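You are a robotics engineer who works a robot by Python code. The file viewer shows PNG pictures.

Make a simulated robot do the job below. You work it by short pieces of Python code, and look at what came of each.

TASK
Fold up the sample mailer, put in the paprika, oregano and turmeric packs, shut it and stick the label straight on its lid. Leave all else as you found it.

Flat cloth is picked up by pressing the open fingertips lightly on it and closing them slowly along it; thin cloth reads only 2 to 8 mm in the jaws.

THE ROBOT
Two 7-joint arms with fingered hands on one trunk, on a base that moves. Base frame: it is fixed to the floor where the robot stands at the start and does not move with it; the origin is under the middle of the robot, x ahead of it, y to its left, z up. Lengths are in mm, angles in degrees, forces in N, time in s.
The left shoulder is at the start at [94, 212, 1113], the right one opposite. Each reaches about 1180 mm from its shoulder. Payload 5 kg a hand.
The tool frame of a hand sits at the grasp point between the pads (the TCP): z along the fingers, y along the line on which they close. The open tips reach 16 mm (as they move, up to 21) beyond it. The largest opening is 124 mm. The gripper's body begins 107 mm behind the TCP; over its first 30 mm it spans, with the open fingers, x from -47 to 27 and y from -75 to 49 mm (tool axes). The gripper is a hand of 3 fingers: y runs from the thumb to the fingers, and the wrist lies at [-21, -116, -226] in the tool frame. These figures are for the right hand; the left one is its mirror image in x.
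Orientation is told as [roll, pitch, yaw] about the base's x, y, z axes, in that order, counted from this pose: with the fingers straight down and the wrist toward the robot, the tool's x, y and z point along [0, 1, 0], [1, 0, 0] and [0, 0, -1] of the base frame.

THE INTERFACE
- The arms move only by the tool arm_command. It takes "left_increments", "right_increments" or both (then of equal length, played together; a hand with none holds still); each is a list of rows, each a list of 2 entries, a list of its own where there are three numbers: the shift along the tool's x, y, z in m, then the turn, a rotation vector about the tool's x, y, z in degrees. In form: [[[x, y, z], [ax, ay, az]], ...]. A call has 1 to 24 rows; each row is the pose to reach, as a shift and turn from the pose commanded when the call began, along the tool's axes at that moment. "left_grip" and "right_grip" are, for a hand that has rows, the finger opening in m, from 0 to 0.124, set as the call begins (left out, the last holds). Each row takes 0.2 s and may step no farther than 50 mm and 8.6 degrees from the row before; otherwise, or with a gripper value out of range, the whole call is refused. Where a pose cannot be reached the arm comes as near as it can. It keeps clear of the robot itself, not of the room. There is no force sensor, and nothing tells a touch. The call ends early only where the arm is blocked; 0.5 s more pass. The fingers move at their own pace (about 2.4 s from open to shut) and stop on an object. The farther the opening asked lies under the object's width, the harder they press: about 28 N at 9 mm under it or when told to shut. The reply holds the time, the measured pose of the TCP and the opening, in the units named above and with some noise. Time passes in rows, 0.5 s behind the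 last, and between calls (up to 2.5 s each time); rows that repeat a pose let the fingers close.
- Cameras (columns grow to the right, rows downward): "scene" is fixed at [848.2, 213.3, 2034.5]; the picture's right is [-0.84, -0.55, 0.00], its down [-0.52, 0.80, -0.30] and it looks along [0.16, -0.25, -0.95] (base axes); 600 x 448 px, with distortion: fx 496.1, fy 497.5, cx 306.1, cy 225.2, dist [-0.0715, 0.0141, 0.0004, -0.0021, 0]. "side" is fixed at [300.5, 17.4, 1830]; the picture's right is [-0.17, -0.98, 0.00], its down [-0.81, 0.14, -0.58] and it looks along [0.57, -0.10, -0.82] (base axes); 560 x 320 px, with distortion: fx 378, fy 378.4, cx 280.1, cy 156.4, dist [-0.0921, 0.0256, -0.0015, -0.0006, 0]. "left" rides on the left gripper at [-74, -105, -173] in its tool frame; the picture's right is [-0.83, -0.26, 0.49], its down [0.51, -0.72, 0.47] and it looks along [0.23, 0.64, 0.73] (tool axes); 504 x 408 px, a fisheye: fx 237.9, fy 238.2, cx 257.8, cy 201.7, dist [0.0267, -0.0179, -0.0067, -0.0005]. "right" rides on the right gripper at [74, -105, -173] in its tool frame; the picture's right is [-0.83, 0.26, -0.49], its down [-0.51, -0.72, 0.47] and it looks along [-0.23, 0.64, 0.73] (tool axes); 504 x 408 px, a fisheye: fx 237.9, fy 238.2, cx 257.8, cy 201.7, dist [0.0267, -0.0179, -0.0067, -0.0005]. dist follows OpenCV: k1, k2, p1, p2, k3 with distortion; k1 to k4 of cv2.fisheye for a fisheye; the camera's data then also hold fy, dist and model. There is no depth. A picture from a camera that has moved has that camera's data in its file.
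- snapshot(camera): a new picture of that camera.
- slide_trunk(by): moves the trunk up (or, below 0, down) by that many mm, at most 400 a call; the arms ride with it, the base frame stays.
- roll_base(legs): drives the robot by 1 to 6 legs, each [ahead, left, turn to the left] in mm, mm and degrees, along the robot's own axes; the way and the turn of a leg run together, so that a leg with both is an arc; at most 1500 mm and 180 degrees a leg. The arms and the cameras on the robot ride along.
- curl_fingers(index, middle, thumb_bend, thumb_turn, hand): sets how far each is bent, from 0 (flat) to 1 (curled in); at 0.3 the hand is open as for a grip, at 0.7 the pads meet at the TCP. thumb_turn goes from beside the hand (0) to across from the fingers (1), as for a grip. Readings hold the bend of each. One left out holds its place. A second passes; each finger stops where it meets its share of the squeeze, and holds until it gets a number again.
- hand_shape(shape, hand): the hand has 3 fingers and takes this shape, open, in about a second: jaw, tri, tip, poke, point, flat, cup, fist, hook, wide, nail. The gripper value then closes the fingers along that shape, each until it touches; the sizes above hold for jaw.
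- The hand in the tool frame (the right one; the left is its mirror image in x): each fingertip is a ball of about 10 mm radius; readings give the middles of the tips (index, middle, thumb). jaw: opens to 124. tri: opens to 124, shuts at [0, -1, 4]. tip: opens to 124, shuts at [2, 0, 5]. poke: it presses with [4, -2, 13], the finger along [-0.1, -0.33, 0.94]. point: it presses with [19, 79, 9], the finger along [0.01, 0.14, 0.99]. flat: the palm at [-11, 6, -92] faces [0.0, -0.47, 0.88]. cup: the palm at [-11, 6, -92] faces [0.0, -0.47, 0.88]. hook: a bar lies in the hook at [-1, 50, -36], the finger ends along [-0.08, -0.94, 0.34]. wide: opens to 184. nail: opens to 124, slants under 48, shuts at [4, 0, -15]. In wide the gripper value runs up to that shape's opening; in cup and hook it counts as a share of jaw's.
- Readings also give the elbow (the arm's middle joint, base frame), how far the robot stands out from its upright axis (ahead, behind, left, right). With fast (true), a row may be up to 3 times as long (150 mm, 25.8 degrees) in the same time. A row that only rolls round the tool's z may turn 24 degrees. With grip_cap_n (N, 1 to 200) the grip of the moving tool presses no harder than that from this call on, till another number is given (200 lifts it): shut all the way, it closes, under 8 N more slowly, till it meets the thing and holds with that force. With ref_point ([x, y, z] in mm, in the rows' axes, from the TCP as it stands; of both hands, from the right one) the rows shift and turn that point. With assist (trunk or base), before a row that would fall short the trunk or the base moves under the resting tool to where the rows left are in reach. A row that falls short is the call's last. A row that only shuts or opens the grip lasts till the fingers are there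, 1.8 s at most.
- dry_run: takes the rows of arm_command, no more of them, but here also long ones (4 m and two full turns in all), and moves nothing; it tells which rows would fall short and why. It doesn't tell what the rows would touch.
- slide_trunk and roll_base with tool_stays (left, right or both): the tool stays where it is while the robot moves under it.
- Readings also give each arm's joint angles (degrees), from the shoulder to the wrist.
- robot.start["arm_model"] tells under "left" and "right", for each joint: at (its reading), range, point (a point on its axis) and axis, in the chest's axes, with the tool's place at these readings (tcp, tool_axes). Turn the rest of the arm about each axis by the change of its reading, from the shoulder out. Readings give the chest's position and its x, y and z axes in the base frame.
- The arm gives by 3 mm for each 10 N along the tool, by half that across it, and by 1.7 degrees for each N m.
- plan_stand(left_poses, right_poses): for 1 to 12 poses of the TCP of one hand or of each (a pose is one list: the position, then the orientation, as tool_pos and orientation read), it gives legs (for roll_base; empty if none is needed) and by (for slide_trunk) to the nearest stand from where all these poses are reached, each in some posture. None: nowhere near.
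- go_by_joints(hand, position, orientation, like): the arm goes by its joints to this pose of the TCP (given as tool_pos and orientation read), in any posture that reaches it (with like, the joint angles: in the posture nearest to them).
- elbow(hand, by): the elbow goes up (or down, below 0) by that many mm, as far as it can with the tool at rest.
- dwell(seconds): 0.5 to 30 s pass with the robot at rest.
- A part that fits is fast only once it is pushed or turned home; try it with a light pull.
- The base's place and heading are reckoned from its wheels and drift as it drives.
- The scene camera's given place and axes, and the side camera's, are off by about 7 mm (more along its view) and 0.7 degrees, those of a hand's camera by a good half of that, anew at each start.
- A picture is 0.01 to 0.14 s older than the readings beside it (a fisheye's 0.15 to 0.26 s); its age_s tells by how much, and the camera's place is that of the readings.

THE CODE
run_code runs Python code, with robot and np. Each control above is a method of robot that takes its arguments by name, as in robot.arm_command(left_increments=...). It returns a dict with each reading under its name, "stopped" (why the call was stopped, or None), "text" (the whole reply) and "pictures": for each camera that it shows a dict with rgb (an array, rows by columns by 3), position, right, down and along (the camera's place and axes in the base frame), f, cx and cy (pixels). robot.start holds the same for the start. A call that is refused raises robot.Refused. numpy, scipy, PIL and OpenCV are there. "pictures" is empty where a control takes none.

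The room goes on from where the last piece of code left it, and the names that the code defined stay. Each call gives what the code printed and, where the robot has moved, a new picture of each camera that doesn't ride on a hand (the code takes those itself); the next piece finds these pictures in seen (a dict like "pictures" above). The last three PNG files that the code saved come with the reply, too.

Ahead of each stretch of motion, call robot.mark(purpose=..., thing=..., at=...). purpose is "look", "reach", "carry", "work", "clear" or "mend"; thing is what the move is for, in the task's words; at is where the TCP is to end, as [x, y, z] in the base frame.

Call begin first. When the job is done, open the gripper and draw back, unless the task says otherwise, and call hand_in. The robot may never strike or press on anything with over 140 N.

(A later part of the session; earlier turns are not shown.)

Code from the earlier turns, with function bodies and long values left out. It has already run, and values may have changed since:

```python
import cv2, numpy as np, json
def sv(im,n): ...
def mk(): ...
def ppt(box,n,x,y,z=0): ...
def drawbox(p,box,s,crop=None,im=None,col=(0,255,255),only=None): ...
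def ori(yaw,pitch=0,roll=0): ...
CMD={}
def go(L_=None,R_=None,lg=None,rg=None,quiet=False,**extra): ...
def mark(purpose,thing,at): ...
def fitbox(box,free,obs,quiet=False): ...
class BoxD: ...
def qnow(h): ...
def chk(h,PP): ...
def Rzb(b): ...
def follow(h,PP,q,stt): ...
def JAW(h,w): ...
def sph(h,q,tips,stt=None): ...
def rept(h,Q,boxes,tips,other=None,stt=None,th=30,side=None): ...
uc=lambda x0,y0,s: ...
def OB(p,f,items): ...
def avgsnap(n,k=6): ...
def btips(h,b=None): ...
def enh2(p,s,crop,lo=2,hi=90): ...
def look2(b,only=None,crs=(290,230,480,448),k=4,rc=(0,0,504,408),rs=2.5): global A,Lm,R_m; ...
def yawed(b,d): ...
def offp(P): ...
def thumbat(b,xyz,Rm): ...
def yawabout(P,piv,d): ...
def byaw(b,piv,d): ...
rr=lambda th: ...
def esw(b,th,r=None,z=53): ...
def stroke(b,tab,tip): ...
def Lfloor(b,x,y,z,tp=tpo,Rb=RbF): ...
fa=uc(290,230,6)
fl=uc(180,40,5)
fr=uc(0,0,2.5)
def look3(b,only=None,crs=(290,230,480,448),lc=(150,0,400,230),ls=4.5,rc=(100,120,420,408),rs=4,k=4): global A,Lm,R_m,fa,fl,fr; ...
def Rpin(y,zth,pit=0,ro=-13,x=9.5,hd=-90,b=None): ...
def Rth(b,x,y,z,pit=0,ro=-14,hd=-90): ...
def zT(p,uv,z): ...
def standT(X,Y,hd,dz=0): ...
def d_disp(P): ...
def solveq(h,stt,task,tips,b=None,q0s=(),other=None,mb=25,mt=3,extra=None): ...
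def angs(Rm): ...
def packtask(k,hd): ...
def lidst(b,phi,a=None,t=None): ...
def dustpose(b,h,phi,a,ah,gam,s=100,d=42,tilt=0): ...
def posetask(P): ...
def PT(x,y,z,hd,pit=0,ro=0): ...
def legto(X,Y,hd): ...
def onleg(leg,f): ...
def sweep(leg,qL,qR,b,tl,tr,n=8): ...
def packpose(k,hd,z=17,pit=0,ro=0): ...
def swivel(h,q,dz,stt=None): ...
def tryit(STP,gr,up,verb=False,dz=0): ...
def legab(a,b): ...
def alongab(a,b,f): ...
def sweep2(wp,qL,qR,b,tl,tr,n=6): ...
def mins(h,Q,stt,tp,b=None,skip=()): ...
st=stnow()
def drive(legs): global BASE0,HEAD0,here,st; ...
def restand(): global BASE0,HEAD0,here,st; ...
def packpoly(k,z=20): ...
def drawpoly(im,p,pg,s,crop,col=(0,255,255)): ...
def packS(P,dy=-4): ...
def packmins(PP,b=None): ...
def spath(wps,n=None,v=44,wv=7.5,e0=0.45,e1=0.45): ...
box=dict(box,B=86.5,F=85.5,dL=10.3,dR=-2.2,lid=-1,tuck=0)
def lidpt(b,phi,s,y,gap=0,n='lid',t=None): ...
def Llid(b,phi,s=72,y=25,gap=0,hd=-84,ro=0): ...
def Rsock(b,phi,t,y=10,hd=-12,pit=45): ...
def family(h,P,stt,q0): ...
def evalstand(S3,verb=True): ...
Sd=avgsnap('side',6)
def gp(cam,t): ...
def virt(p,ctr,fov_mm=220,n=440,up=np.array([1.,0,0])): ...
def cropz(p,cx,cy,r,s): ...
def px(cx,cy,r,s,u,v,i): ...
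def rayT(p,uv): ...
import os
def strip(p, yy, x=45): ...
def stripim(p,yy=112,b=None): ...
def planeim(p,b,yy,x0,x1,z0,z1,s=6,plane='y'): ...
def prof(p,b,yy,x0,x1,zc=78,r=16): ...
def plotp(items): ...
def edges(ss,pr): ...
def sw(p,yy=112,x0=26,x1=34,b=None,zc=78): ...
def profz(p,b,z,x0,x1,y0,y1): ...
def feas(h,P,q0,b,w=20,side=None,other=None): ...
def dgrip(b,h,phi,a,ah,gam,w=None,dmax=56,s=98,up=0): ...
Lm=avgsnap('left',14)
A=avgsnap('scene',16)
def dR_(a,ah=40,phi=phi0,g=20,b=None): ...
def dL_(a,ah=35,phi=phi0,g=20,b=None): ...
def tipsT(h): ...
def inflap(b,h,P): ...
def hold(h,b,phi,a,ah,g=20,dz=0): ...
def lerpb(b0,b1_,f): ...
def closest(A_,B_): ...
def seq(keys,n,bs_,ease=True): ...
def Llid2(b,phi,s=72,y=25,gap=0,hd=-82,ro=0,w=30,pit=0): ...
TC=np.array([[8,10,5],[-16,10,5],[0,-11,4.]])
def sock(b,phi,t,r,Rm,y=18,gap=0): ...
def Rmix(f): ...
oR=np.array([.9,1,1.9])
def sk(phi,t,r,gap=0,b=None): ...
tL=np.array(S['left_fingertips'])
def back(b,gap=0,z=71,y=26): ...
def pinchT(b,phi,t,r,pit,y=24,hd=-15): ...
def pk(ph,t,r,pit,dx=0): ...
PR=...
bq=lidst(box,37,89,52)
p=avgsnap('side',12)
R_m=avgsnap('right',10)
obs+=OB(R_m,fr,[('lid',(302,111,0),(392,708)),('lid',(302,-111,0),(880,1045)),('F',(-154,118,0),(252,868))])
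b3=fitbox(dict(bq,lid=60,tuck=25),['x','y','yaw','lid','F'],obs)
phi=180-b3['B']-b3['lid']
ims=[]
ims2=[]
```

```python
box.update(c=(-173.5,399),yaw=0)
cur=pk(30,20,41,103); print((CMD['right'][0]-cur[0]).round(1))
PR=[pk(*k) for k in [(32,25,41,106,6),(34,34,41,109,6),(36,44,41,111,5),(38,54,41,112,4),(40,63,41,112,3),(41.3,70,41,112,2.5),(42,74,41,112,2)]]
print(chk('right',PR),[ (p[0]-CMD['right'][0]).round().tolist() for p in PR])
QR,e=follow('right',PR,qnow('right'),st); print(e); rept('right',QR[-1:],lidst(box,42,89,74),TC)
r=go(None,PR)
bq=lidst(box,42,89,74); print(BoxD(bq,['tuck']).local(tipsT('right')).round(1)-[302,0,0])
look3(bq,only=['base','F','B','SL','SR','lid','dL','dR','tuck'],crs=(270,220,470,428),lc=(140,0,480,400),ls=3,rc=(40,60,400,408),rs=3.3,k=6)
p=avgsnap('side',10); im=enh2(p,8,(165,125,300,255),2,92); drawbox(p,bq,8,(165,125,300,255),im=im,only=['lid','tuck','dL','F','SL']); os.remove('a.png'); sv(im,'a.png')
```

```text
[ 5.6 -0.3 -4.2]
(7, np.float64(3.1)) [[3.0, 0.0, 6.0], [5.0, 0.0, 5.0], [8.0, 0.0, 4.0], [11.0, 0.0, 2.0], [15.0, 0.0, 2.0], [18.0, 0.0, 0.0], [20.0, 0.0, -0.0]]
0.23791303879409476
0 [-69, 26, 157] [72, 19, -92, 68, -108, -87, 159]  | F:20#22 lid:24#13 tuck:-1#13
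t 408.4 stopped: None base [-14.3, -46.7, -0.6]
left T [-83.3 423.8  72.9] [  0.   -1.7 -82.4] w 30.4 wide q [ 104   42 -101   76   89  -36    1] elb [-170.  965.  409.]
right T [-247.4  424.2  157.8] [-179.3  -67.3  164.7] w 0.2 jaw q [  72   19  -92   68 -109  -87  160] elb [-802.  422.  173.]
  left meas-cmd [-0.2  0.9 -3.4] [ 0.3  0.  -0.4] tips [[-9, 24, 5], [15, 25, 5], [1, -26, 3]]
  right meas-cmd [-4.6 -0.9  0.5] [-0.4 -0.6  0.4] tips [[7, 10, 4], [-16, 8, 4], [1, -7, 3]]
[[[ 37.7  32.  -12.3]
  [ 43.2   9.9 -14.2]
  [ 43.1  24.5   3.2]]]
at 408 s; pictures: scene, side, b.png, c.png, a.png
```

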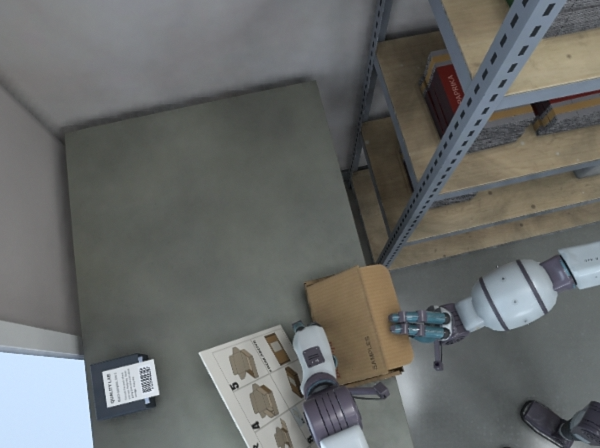

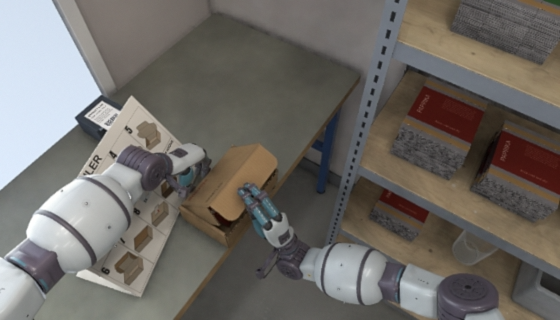

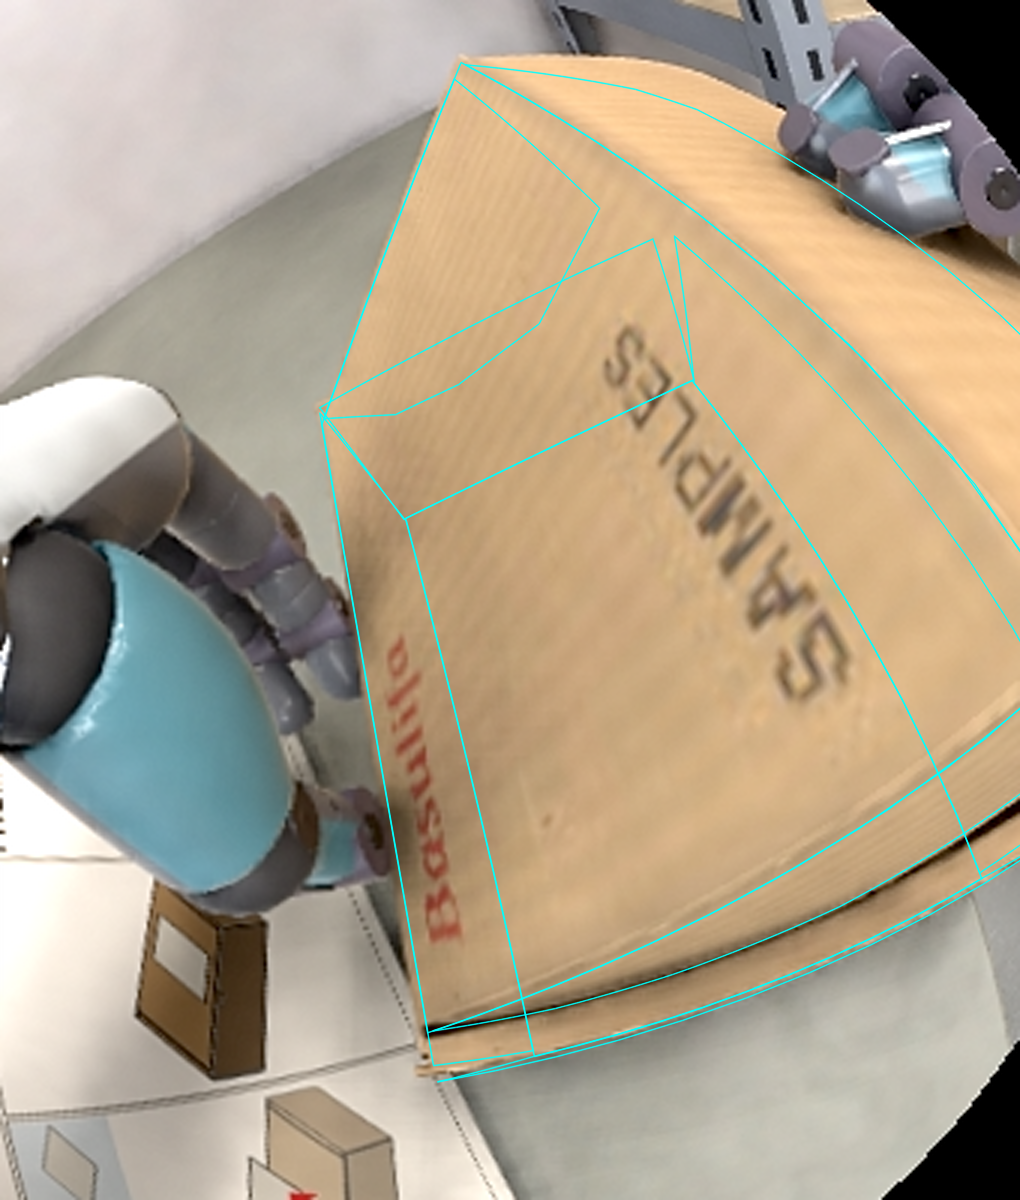

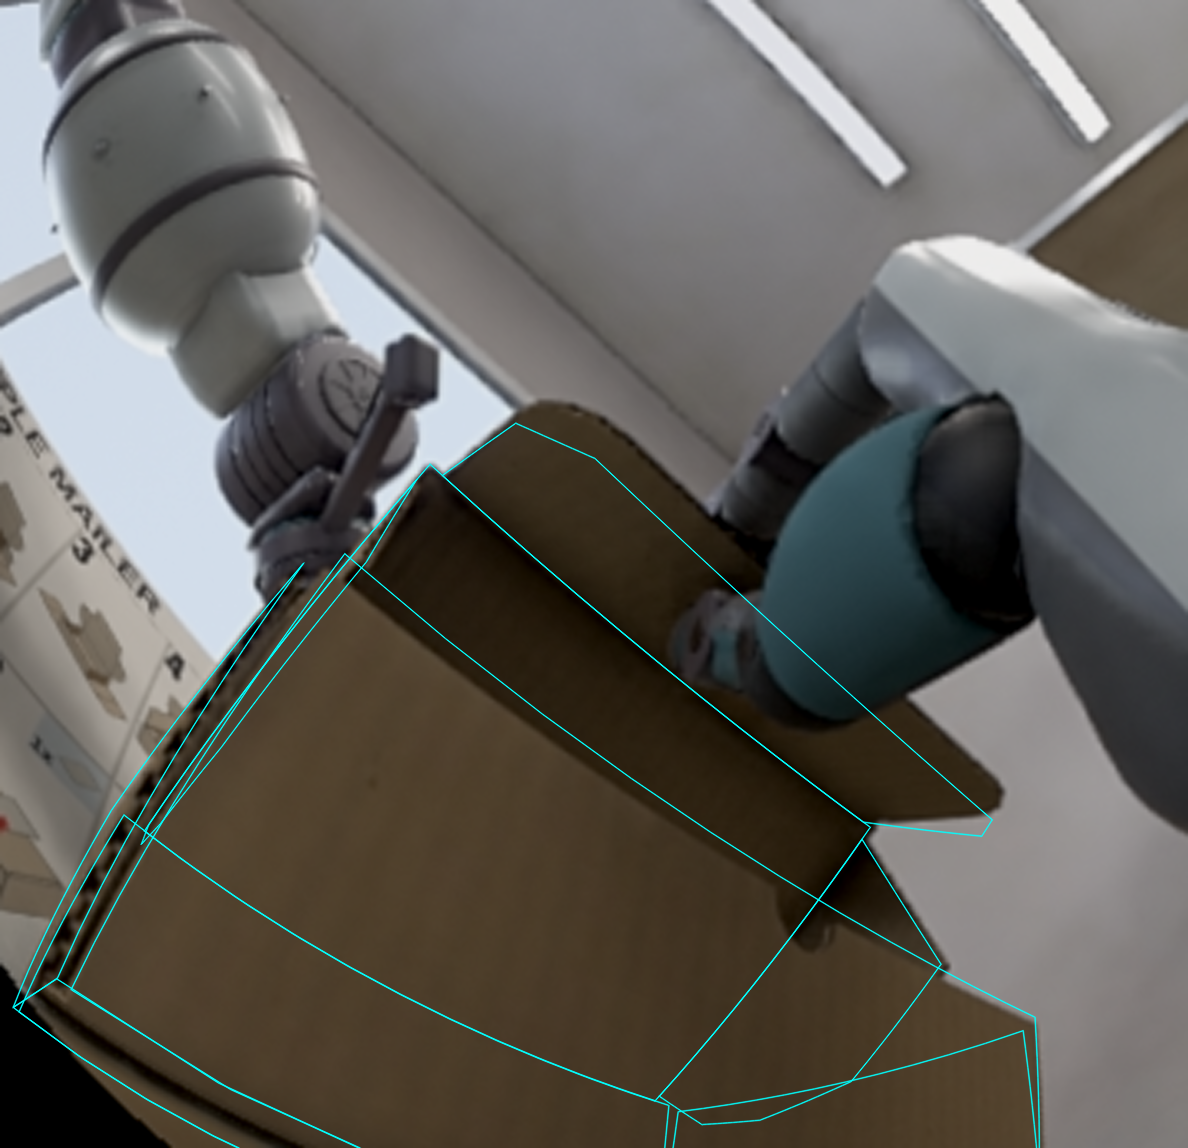

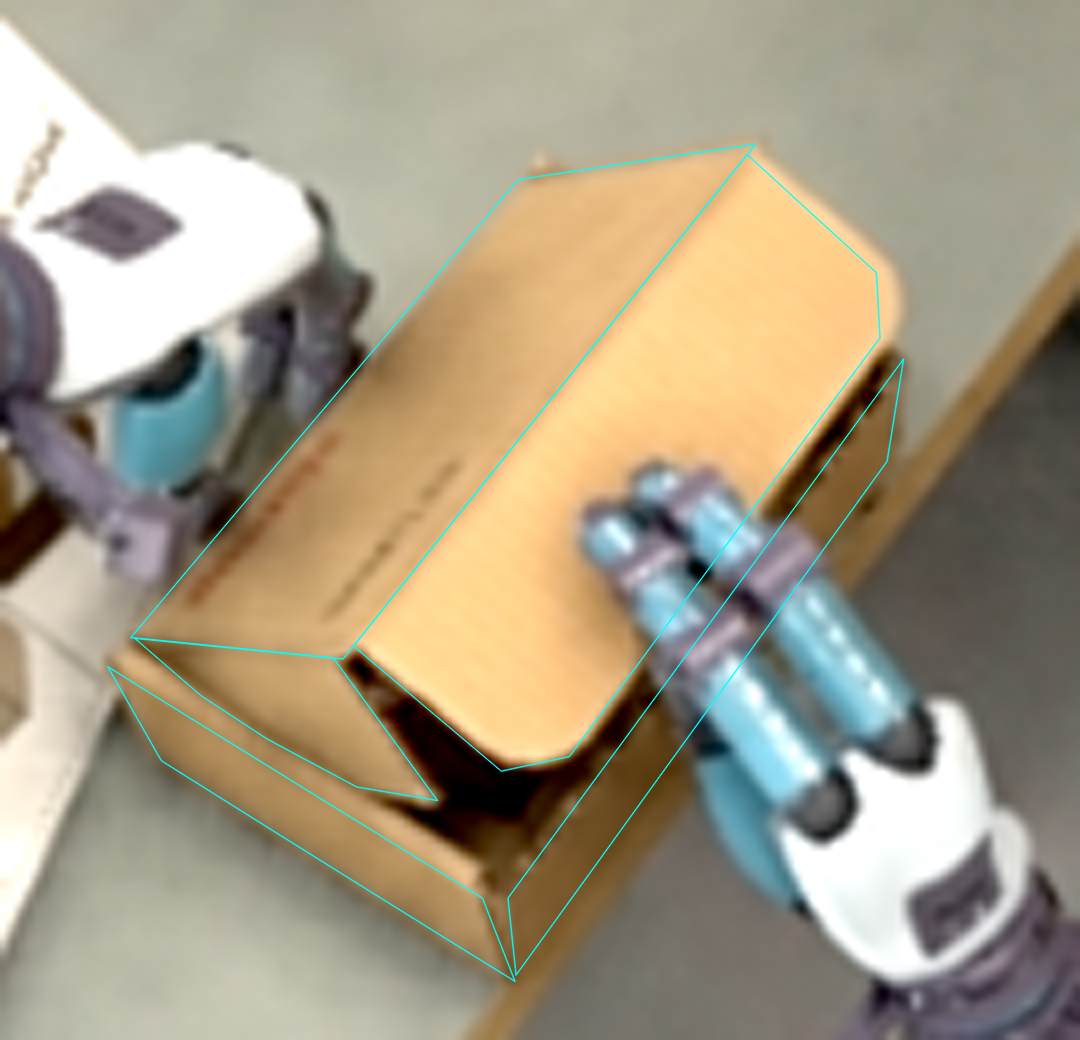

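```python
box.update(c=(-173.5,398.8),F=85)
T30=JAW('right',30)
def padp(phi,t,r,pit,gap=0,y=32,b=None,hd=-15,dx=0):
    b=b or box; bb=lidst(b,phi,89,t); Rm=Rzb(b)@ori(hd,pit,0)
    return (ppt(bb,'tuck',302+r,y,-9.2-gap)-Rm@T30[0]+oR*[1,1,.6]+[dx,0,0],Rm),bb
print(BoxD(lidst(box,42,89,67),['tuck']).local(tipsT('right')).round(1)-[302,0,0])
keys=[(42,67,43,110,10),(42,67,46,105,7),(42,67,47,98,1.5)]
r_=47; e0=25; p0=98
for ph,t,pit in [(42,71,91),(41.7,76,84),(41.3,81,77),(40.6,86,70),(39.6,90,63),(38.4,93,56),(37,95,50),(36,96,47)]:
    keys.append((ph,t,47-9*np.radians((t-ph-25)+(98-pit)),pit,0))
PB=[padp(*k,dx=1.5*(i>2)) for i,k in enumerate(keys)]; PR=[p for p,_ in PB]; BB=[b for _,b in PB]
print([round(k[2]) for k in keys],chk('right',PR))
QR,e=follow('right',PR,qnow('right'),st); print(e); rept('right',QR,BB,[JAW('right',18),JAW('right',28)]+[T30]*20)
for p_,b_ in PB: print((BoxD(b_,['tuck']).local(np.array([p_[0]+p_[1]@T30[2]]))[0,0]-[302,0,0]).round(),end=' ')
```

```text
[[[39.  32.2 -7.7]
  [44.6 10.1 -8.8]
  [42.4 24.7  8.4]]]
[43, 46, 47, 45, 43, 41, 39, 38, 36, 34, 33] (10, np.float64(7.0))
0.1263857749765394
0 [-78, 24, 153] [72, 21, -93, 70, -108, -85, 158]  | F:16#23 tuck:3#13
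1 [-82, 25, 149] [72, 24, -93, 75, -105, -80, 156]  | F:18#24 tuck:5#13
2 [-83, 25, 144] [73, 27, -93, 81, -101, -73, 152]  | F:18#25 tuck:1#13
3 [-82, 26, 140] [74, 29, -93, 87, -96, -66, 148]  | F:17#25 tuck:-2#13
4 [-82, 27, 138] [74, 32, -92, 92, -90, -59, 144]  | F:18#25 tuck:-2#13
5 [-82, 28, 135] [75, 34, -92, 96, -82, -52, 138]  | F:20#26 lid:29#13 tuck:-2#13
6 [-82, 28, 133] [77, 35, -91, 100, -72, -47, 131]  | F:19#26 lid:27#13 tuck:-2#13
7 [-83, 29, 132] [79, 37, -91, 103, -60, -43, 122]  | F:19#26 lid:25#12 tuck:-3#13
8 [-85, 30, 130] [82, 37, -93, 105, -46, -40, 113]  | F:21#26 lid:21#12 tuck:-3#13
9 [-86, 30, 129] [87, 38, -95, 107, -34, -40, 106]  | F:23#26 lid:17#12 tuck:-3#13
10 [-87, 30, 128] [89, 38, -97, 107, -29, -40, 104]  | F:24#26 lid:15#12 tuck:-3#13
[51. 21. 29.] [58. 22. 31.] [64. 24. 35.] [70. 25. 34.] [76. 27. 27.] [82. 28. 19.] [85. 30. 10.] [86. 31. -0.] [ 85.  33. -10.] [ 82.  34. -18.] [ 81.  34. -22.]
at 408 s; pictures: none, as the robot has not moved
```

```python
mark('work','front flap of the mailer lid',PR[-1][0])
r=go(None,PR,rg=30)
bq=BB[-1]; print(BoxD(bq,['tuck']).local(tipsT('right')).round(1)-[302,0,0])
def look4(bq,rc=(40,100,400,408)):
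    global Sd
    look3(bq,only=['base','F','B','SL','SR','lid','dL','dR','tuck'],crs=(290,245,450,405),lc=(140,0,480,400),ls=3,rc=rc,rs=3.6,k=6)
    Sd=avgsnap('side',10); im=enh2(Sd,8,(165,125,300,255),2,92); drawbox(Sd,bq,8,(165,125,300,255),im=im,only=['lid','tuck','dL','F','SL']); os.remove('b.png'); sv(im,'b.png')
look4(bq)
```

```text
t 411.1 stopped: None base [-14.4, -46.7, -0.6]
left T [-86.3 424.6  73.7] [ -0.1  -1.7 -82.4] w 31.6 wide q [ 104   42 -101   76   89  -36    1] elb [-167.  964.  411.]
right T [-263.3  426.7  126.1] [ -0.2 -47.4 -14.9] w 32.0 jaw q [ 90  38 -98 107 -30 -40 105] elb [-902.  322.  315.]
  left meas-cmd [-3.2  1.7 -2.6] [ 0.3  0.1 -0.4] tips [[-9, 25, 5], [15, 25, 5], [1, -26, 3]]
  right meas-cmd [-2.5 -2.5 -1.9] [-0.2 -0.4 -0. ] tips [[9, 24, 4], [-16, 25, 6], [0, -26, 3]]
[[[ 34.8  31.6  -9.6]
  [ 37.6   6.7 -14.1]
  [ 83.8  32.1 -23.1]]]
at 411 s; pictures: scene, side, a.png, c.png, b.png
```

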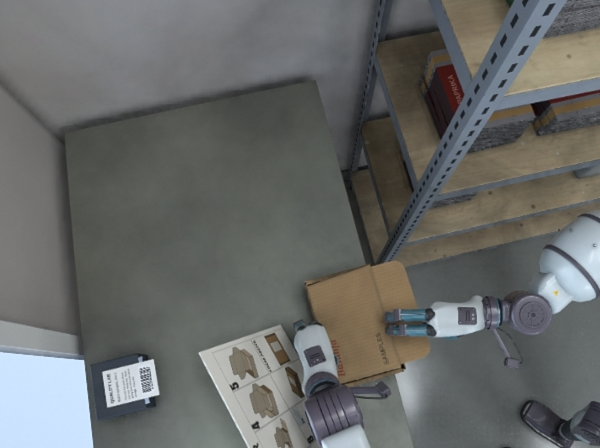

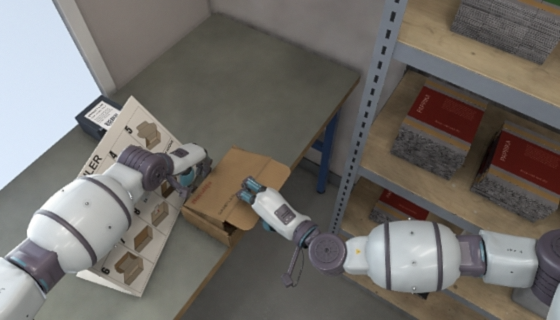

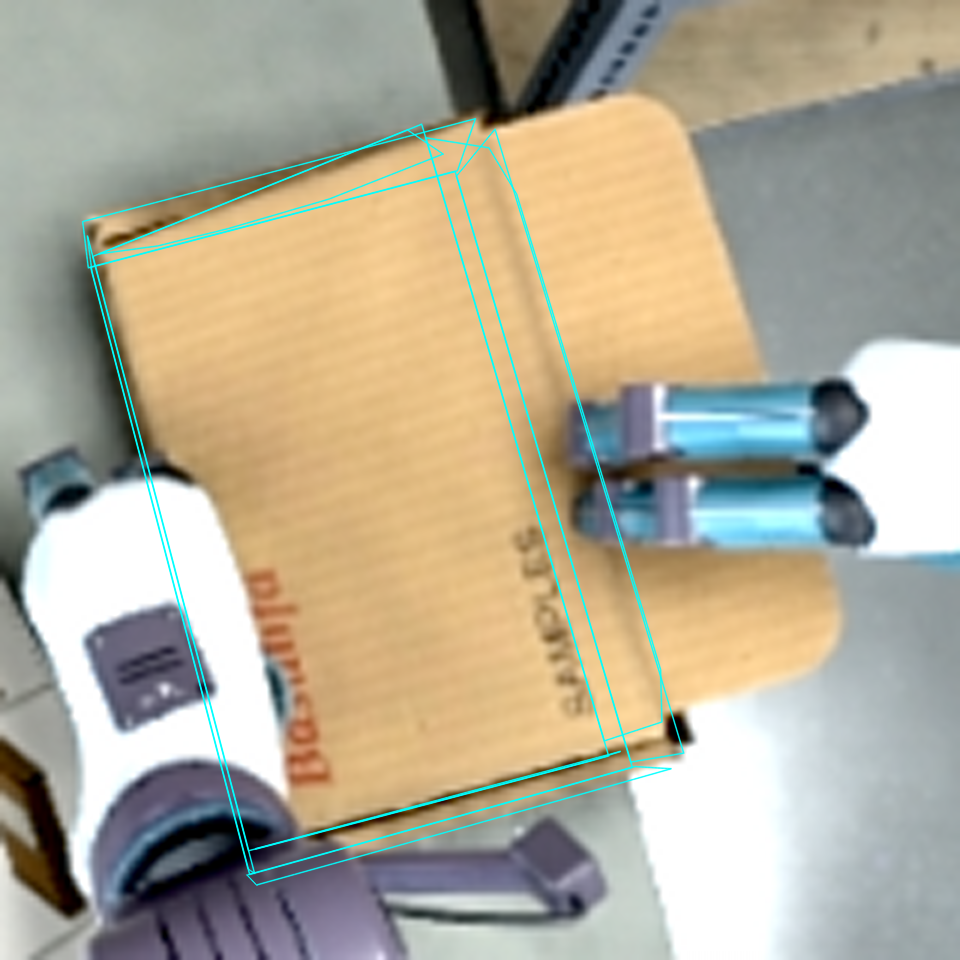

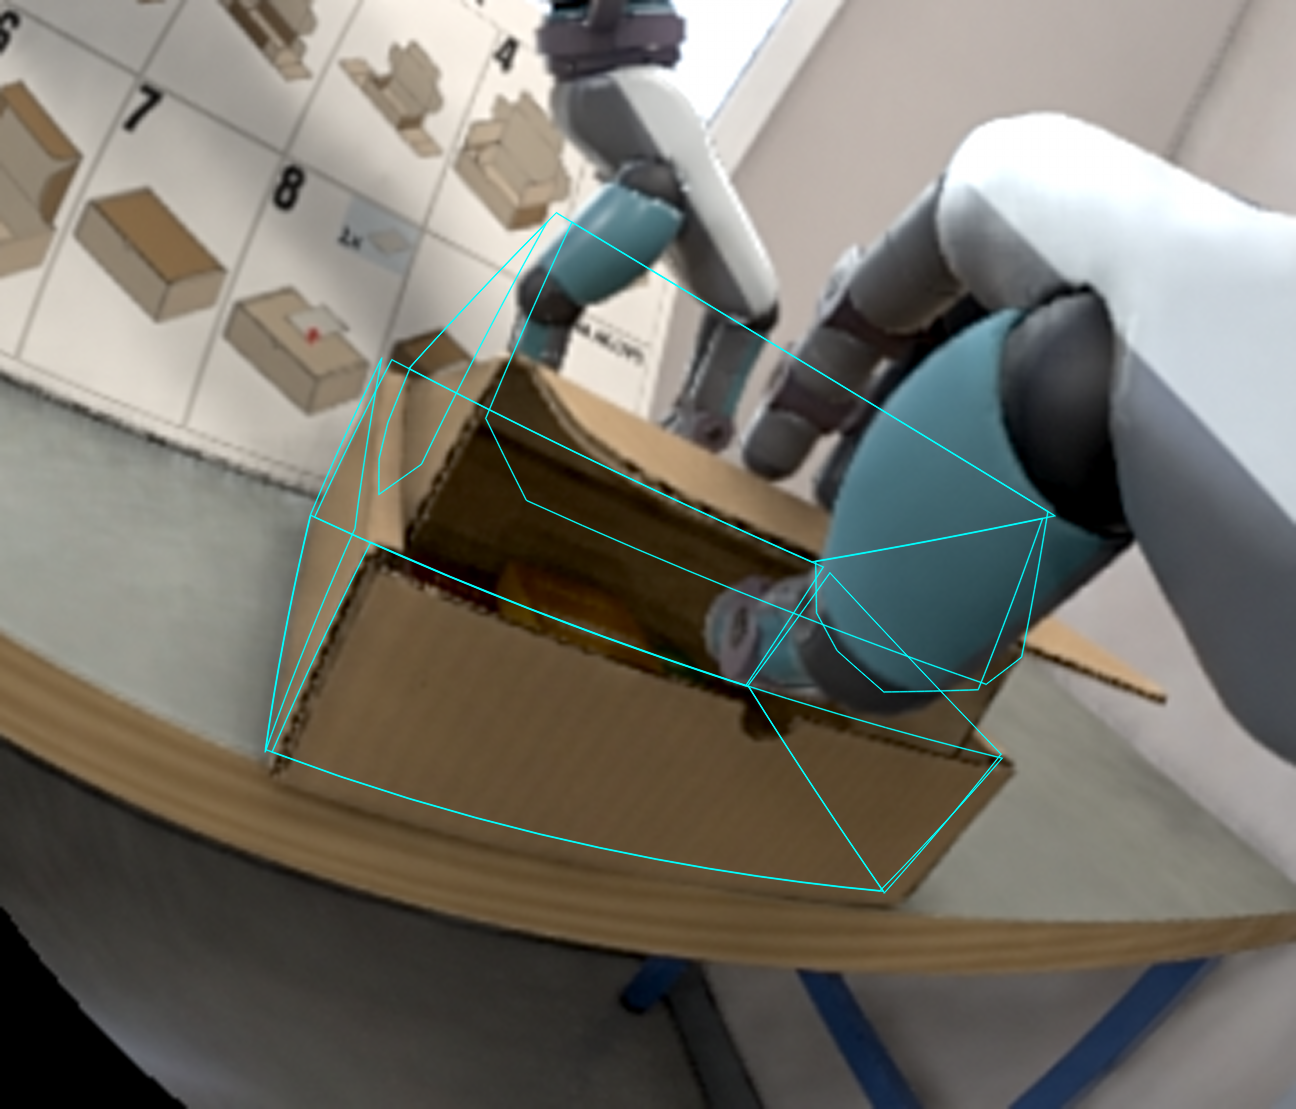

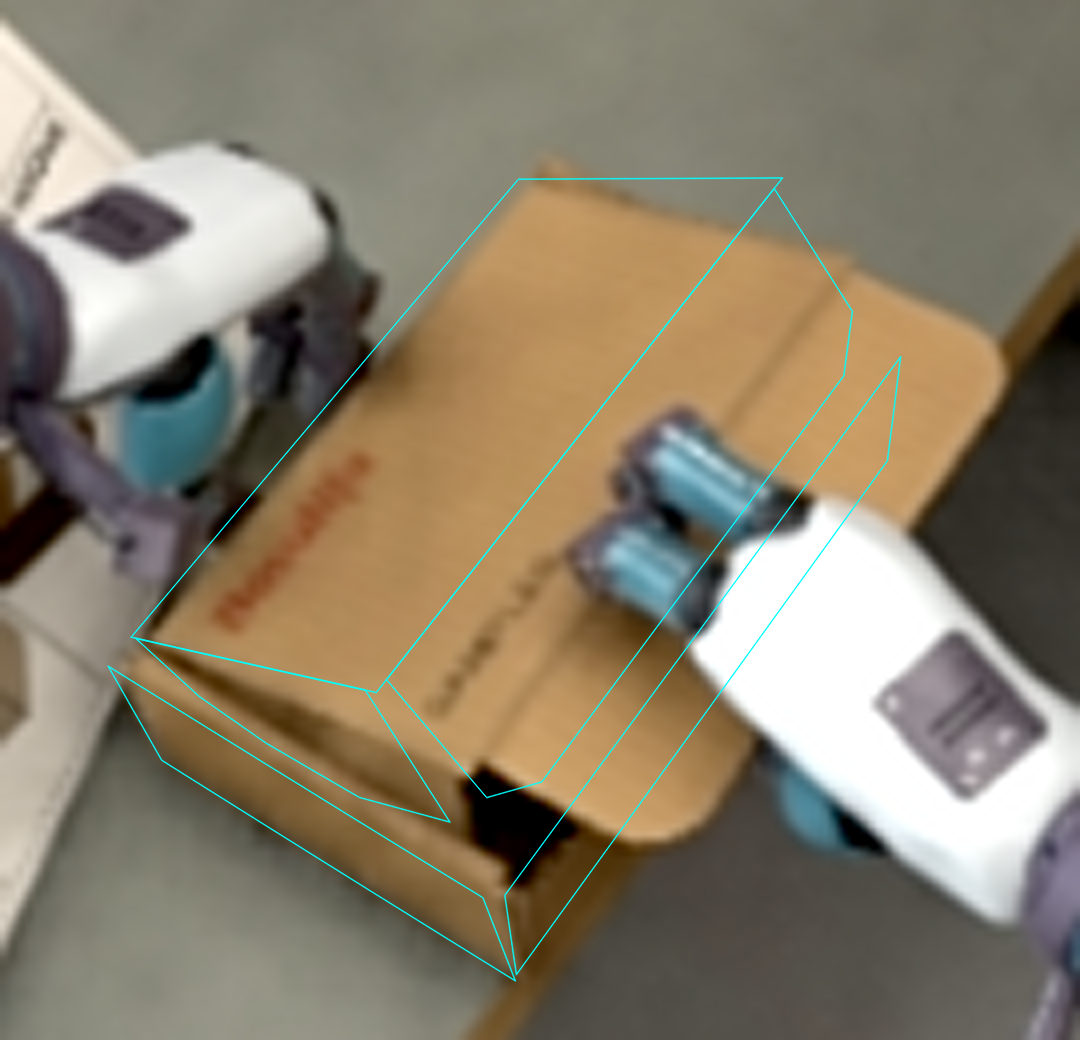

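```python
f8=uc(165,125,8)
obs=OB(A,fa,[('lid',(302,-111,0),(478,135)),('lid',(302,111,0),(668,740)),('lid',(154,-111,0),(103,252)),('SR',(77,-196.6,0),(90,218)),('tuck',(372,-70,0),(703,178)),('tuck',(372,75,0),(833,590))])
obs+=OB(Sd,f8,[('lid',(302,-111,0),(852,258)),('lid',(302,111,0),(470,775)),('lid',(154,111,0),(152,645)),('lid',(154,-111,0),(535,178))])
obs+=OB(R_m,fr,[('lid',(302,111,0),(508,358)),('F',(-154,118,0),(372,548)),('F',(-76,118,0),(275,770)),('F',(-76,-118,0),(892,905)),('F',(-154,-118,0),(1013,768)),('tuck',(366,-100,0),(1165,700)),('tuck',(372,85,0),(628,470))])
b3=fitbox(dict(bq,lid=70,tuck=25),['x','y','yaw','lid','tuck','F'],obs); phi=180-b3['B']-b3['lid']; print(phi)
print(BoxD(b3,['tuck']).local(tipsT('right')).round(1)-[302,0,0]); print(btips('left',b3))
```

```text
{'c': (-180.2, 397.5), 'yaw': -0.4, 'B': 89.5, 'lid': 70.5, 'F': 86.2, 'dL': 89.0, 'eBL': 90.0, 'eFL': 90.0, 'z': 1.0, 'SL': 88.5, 'TL': 90.0, 'IL': 90.0, 'dR': 89.0, 'eFR': 90.0, 'eBR': 90.0, 'SR': 87.0, 'rx': 0.0, 'ry': 0.0, 'TR': 90.0, 'IR': 90.0, 'tuck': 12.1} res [[0.6, -2.1], [-1.0, -0.4], [1.1, -1.5], [1.7, -1.2], [-0.0, -0.1], [-0.8, -1.8], [0.5, 1.6], [-1.2, 1.3], [-0.8, -0.3], [0.5, 0.5], [-4.4, -1.1], [-0.0, 0.7], [-0.9, -1.2], [-0.9, -0.6], [-0.5, -0.4], [-0.3, -2.3], [14.2, 2.2]]
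19.985413923421447
[[[  1.4  32.4 -11. ]
  [  6.4   7.5 -10.2]
  [ 32.3  32.6  29.4]]]
[[ 88.8   1.6  69.3]
 [112.4   5.1  69.6]
 [ 90.8  52.9  70.2]]
at 411 s; pictures: none, as the robot has not moved
```

```python
box.update(c=(-180,397.5),yaw=-.4,F=86)
keys=[(23,13,2,46,1.5),(28,13,6,43,1.5),(33,13,14,39,1.5),(37,13,26,34,1.5),(40,13,41,29,1.5),(41,13,54,25,1.2),(41,13,60,23,.8)]
PB=[padp(*k) for k in keys]; PR=[p for p,_ in PB]; BB=[b for _,b in PB]
print(chk('right',PR)); QR,e=follow('right',PR,qnow('right'),st); print(e); rept('right',QR[::2],BB[::2],T30,other=sph('left',qnow('left'),tL)); print(mins('right',QR,st,T30,BB[-1]))
```

```text
(18, np.float64(5.0))
0.03421476131948911
0 [-81, 30, 135] [92, 37, -99, 108, -26, -41, 103] shelf:43 | F:27#26 lid:1#13 tuck:0#19
1 [-80, 31, 164] [101, 37, -103, 110, -9, -41, 97] shelf:33 | lid:7#13 tuck:-1#19
2 [-93, 31, 196] [114, 36, -110, 111, 13, -40, 89] shelf:30 | tuck:-1#19
3 [-108, 31, 209] [121, 35, -114, 112, 25, -39, 84] shelf:34 | tuck:-2#19
({'shelf': 29, 'board': 227, 'wall': 476, 'box': -15, 'disp': 498}, 'qmin', [92, 35, -114, 108, -26, -41, 84], 'qmax', [121, 37, -99, 112, 25, -39, 103])
at 411 s; pictures: none, as the robot has not moved
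```

```python
mark('mend','edge of the front flap',PR[-1][0])
r=go(None,PR)
bq=BB[-1]; print(BoxD(bq,['tuck']).local(tipsT('right')).round(1)-[302,0,0])
look4(bq,rc=(40,140,400,408))
```

```text
t 413.0 stopped: None base [-14.4, -46.7, -0.6]
left T [-86.4 424.3  73.5] [ -0.1  -1.7 -82.4] w 31.6 wide q [ 104   42 -101   76   89  -36    1] elb [-167.  964.  411.]
right T [-289.5  428.2  206.5] [  0.1 -23.2 -15.4] w 27.6 jaw q [ 120   36 -114  112   25  -39   84] elb [-874.  306.  515.]
  left meas-cmd [-3.3  1.4 -2.8] [ 0.3  0.1 -0.4] tips [[-9, 25, 5], [15, 25, 5], [1, -26, 3]]
  right meas-cmd [-1.2 -1.5 -2.7] [ 0.  -0.2  0.1] tips [[9, 24, 4], [-16, 25, 6], [0, -26, 4]]
[[[60.4 32.5 -8.4]
  [64.9  7.7 -5.1]
  [93.3 35.6 30.8]]]
at 413 s; pictures: scene, side, a.png, c.png, b.png
```

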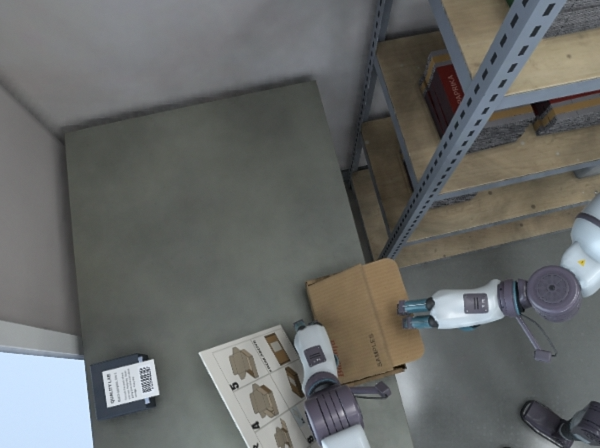

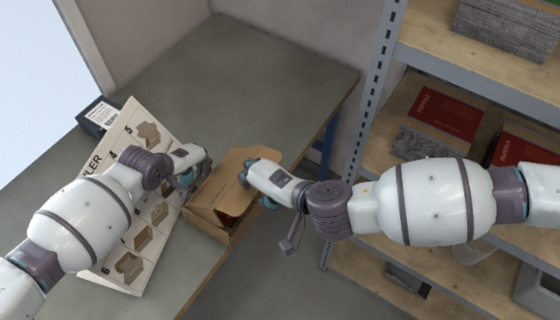

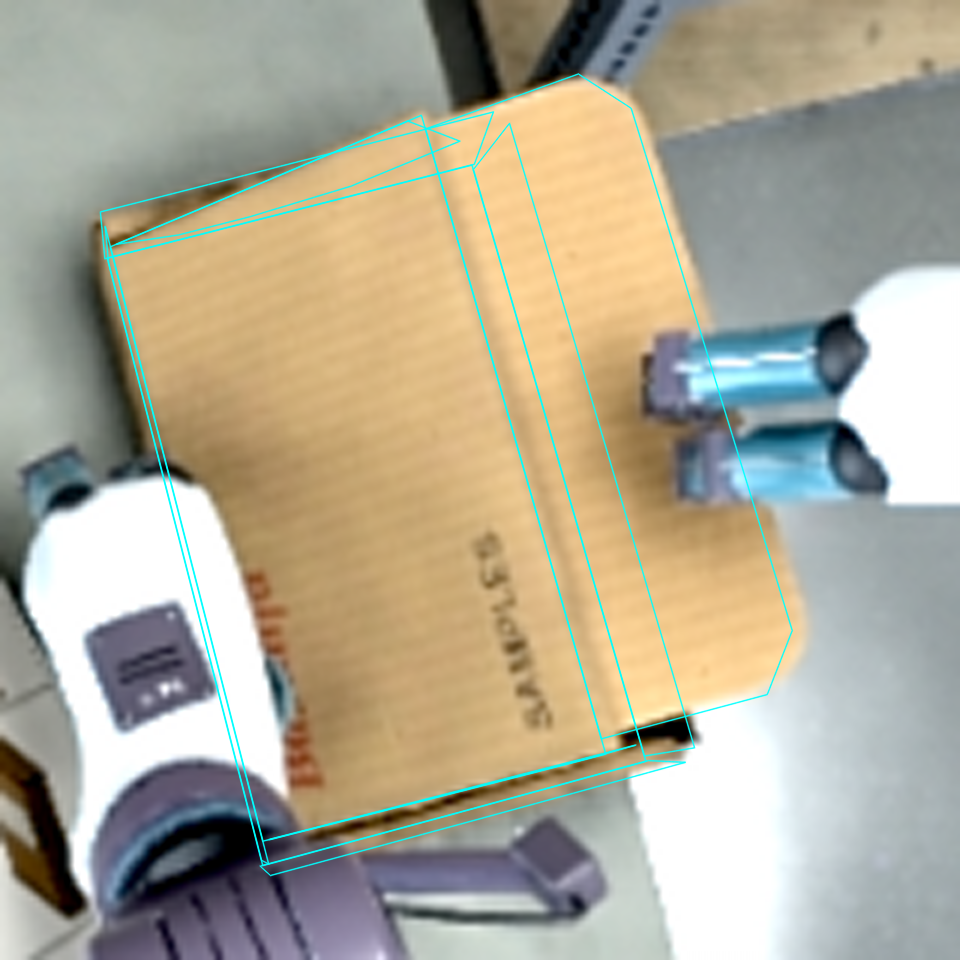

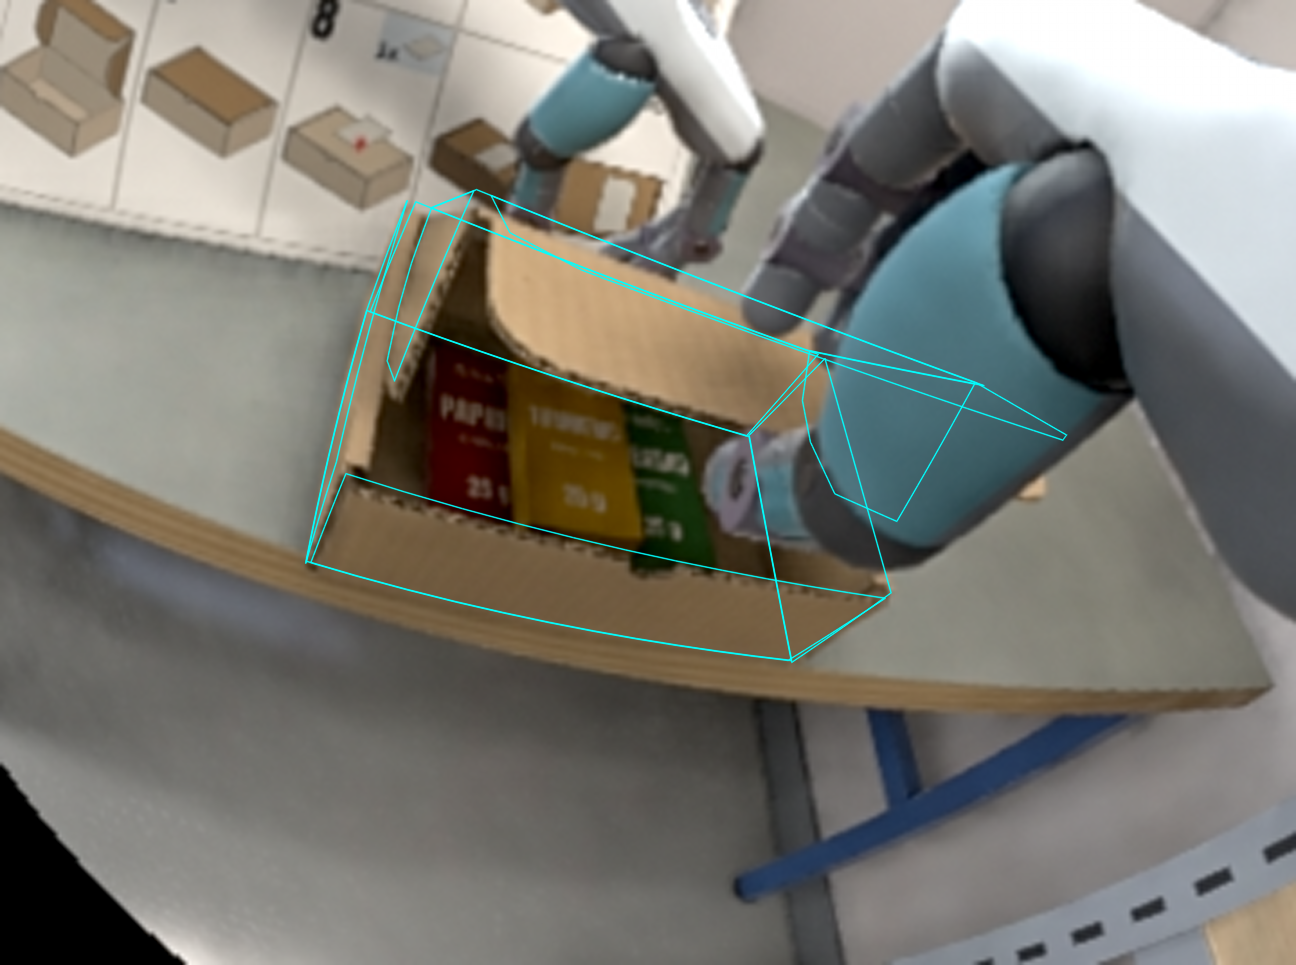

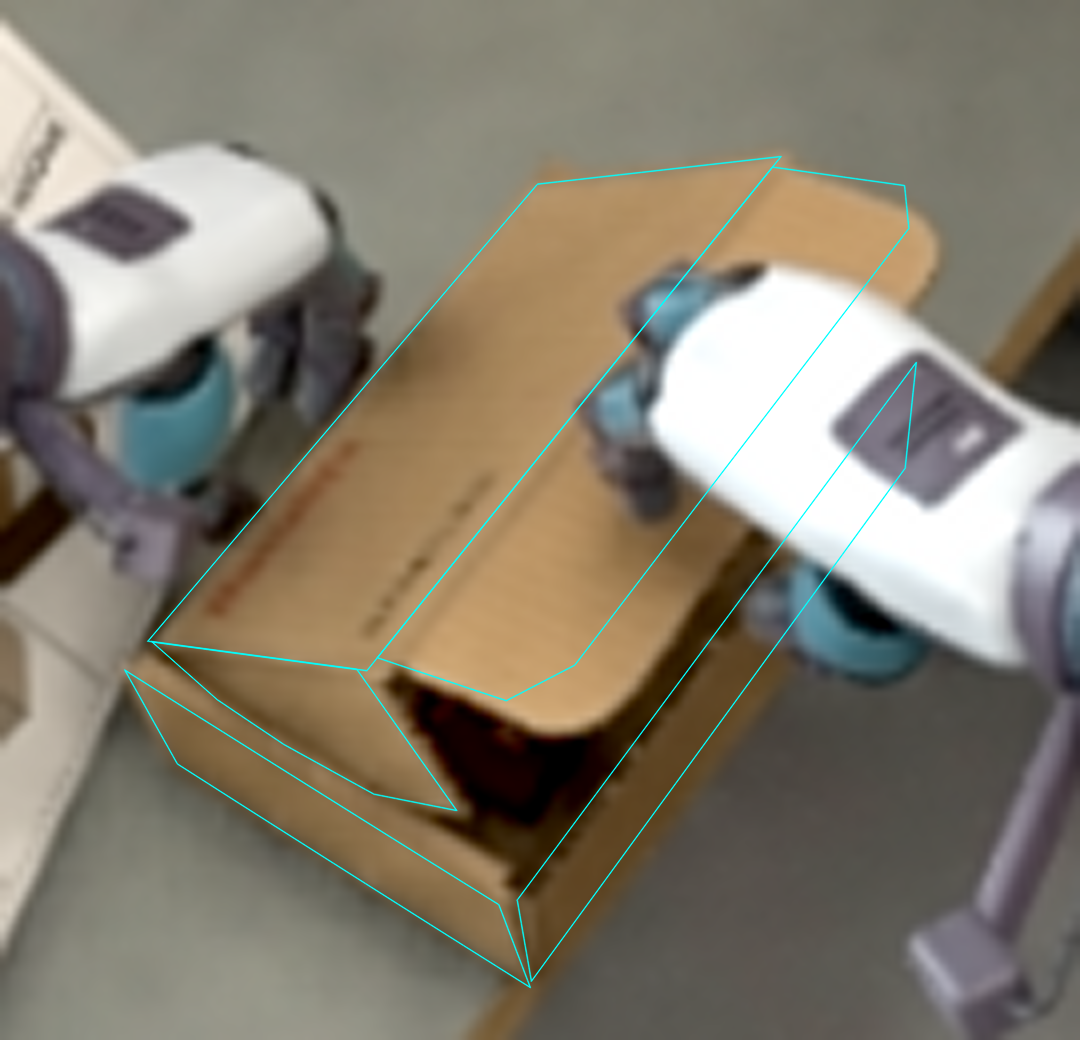

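```python
obs=OB(A,fa,[('lid',(302,-111,0),(425,116)),('lid',(302,111,0),(620,750)),('lid',(154,-111,0),(100,252)),('SR',(77,-196.6,0),(92,222)),('tuck',(372,-70,0),(657,152)),('tuck',(372,80,0),(801,597)),('F',(-154,118,0),(698,740))])
obs+=OB(Sd,f8,[('lid',(302,-111,0),(790,160)),('lid',(302,111,0),(385,685)),('lid',(154,111,0),(150,648)),('lid',(154,-111,0),(535,180))])
obs+=OB(R_m,fr,[('lid',(302,111,0),(478,208)),('F',(-154,118,0),(348,487)),('F',(-76,118,0),(312,570)),('F',(-76,-118,0),(795,662)),('F',(-154,-118,0),(888,600)),('tuck',(372,85,0),(545,368))])
b3=fitbox(dict(bq,lid=51,tuck=33),['x','y','yaw','lid','tuck','F'],obs); phi=180-b3['B']-b3['lid']; print(phi)
print(BoxD(b3,['tuck']).local(tipsT('right')).round(1)-[302,0,0]); print(btips('left',b3))
im=enh2(R_m,5,(130,170,360,330),2,90); drawbox(R_m,b3,5,(130,170,360,330),im=im,only=['lid','tuck','dL','dR','F']); sv(im,'a.png')
im=enh2(Sd,8,(165,125,300,255),2,92); drawbox(Sd,b3,8,(165,125,300,255),im=im,only=['lid','tuck','dL','F','SL']); sv(im,'b.png')
im=enh2(Lm,4,(200,0,480,300),2,92); drawbox(Lm,b3,4,(200,0,480,300),im=im,only=['lid','tuck','dL','F','SL']); sv(im,'c.png')
```

```text
{'c': (-181.0, 397.3), 'yaw': 0.6, 'B': 89.5, 'lid': 51.2, 'F': 84.7, 'dL': 89.0, 'eBL': 90.0, 'eFL': 90.0, 'z': 1.0, 'SL': 88.5, 'TL': 90.0, 'IL': 90.0, 'dR': 89.0, 'eFR': 90.0, 'eBR': 90.0, 'SR': 87.0, 'rx': 0.0, 'ry': 0.0, 'TR': 90.0, 'IR': 90.0, 'tuck': 28.2} res [[-0.2, -1.0], [0.0, -0.2], [1.2, -0.9], [0.9, -1.3], [-0.4, 1.7], [-0.7, -0.3], [1.1, -0.2], [-0.1, 0.1], [-0.2, -0.0], [-0.0, 0.1], [-0.1, 0.3], [-2.5, -0.1], [-0.3, -0.4], [0.1, -0.3], [-1.6, -1.1], [-0.2, -0.2], [3.6, 0.5]]
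39.25216130916502
[[[ 51.6  34.2 -29.9]
  [ 57.3   9.4 -28. ]
  [ 94.4  38.   -1.9]]]
[[ 89.4   0.   69.1]
 [113.1   3.1  69.4]
 [ 92.3  51.3  70. ]]
at 413 s; pictures: a.png, b.png, c.png
```

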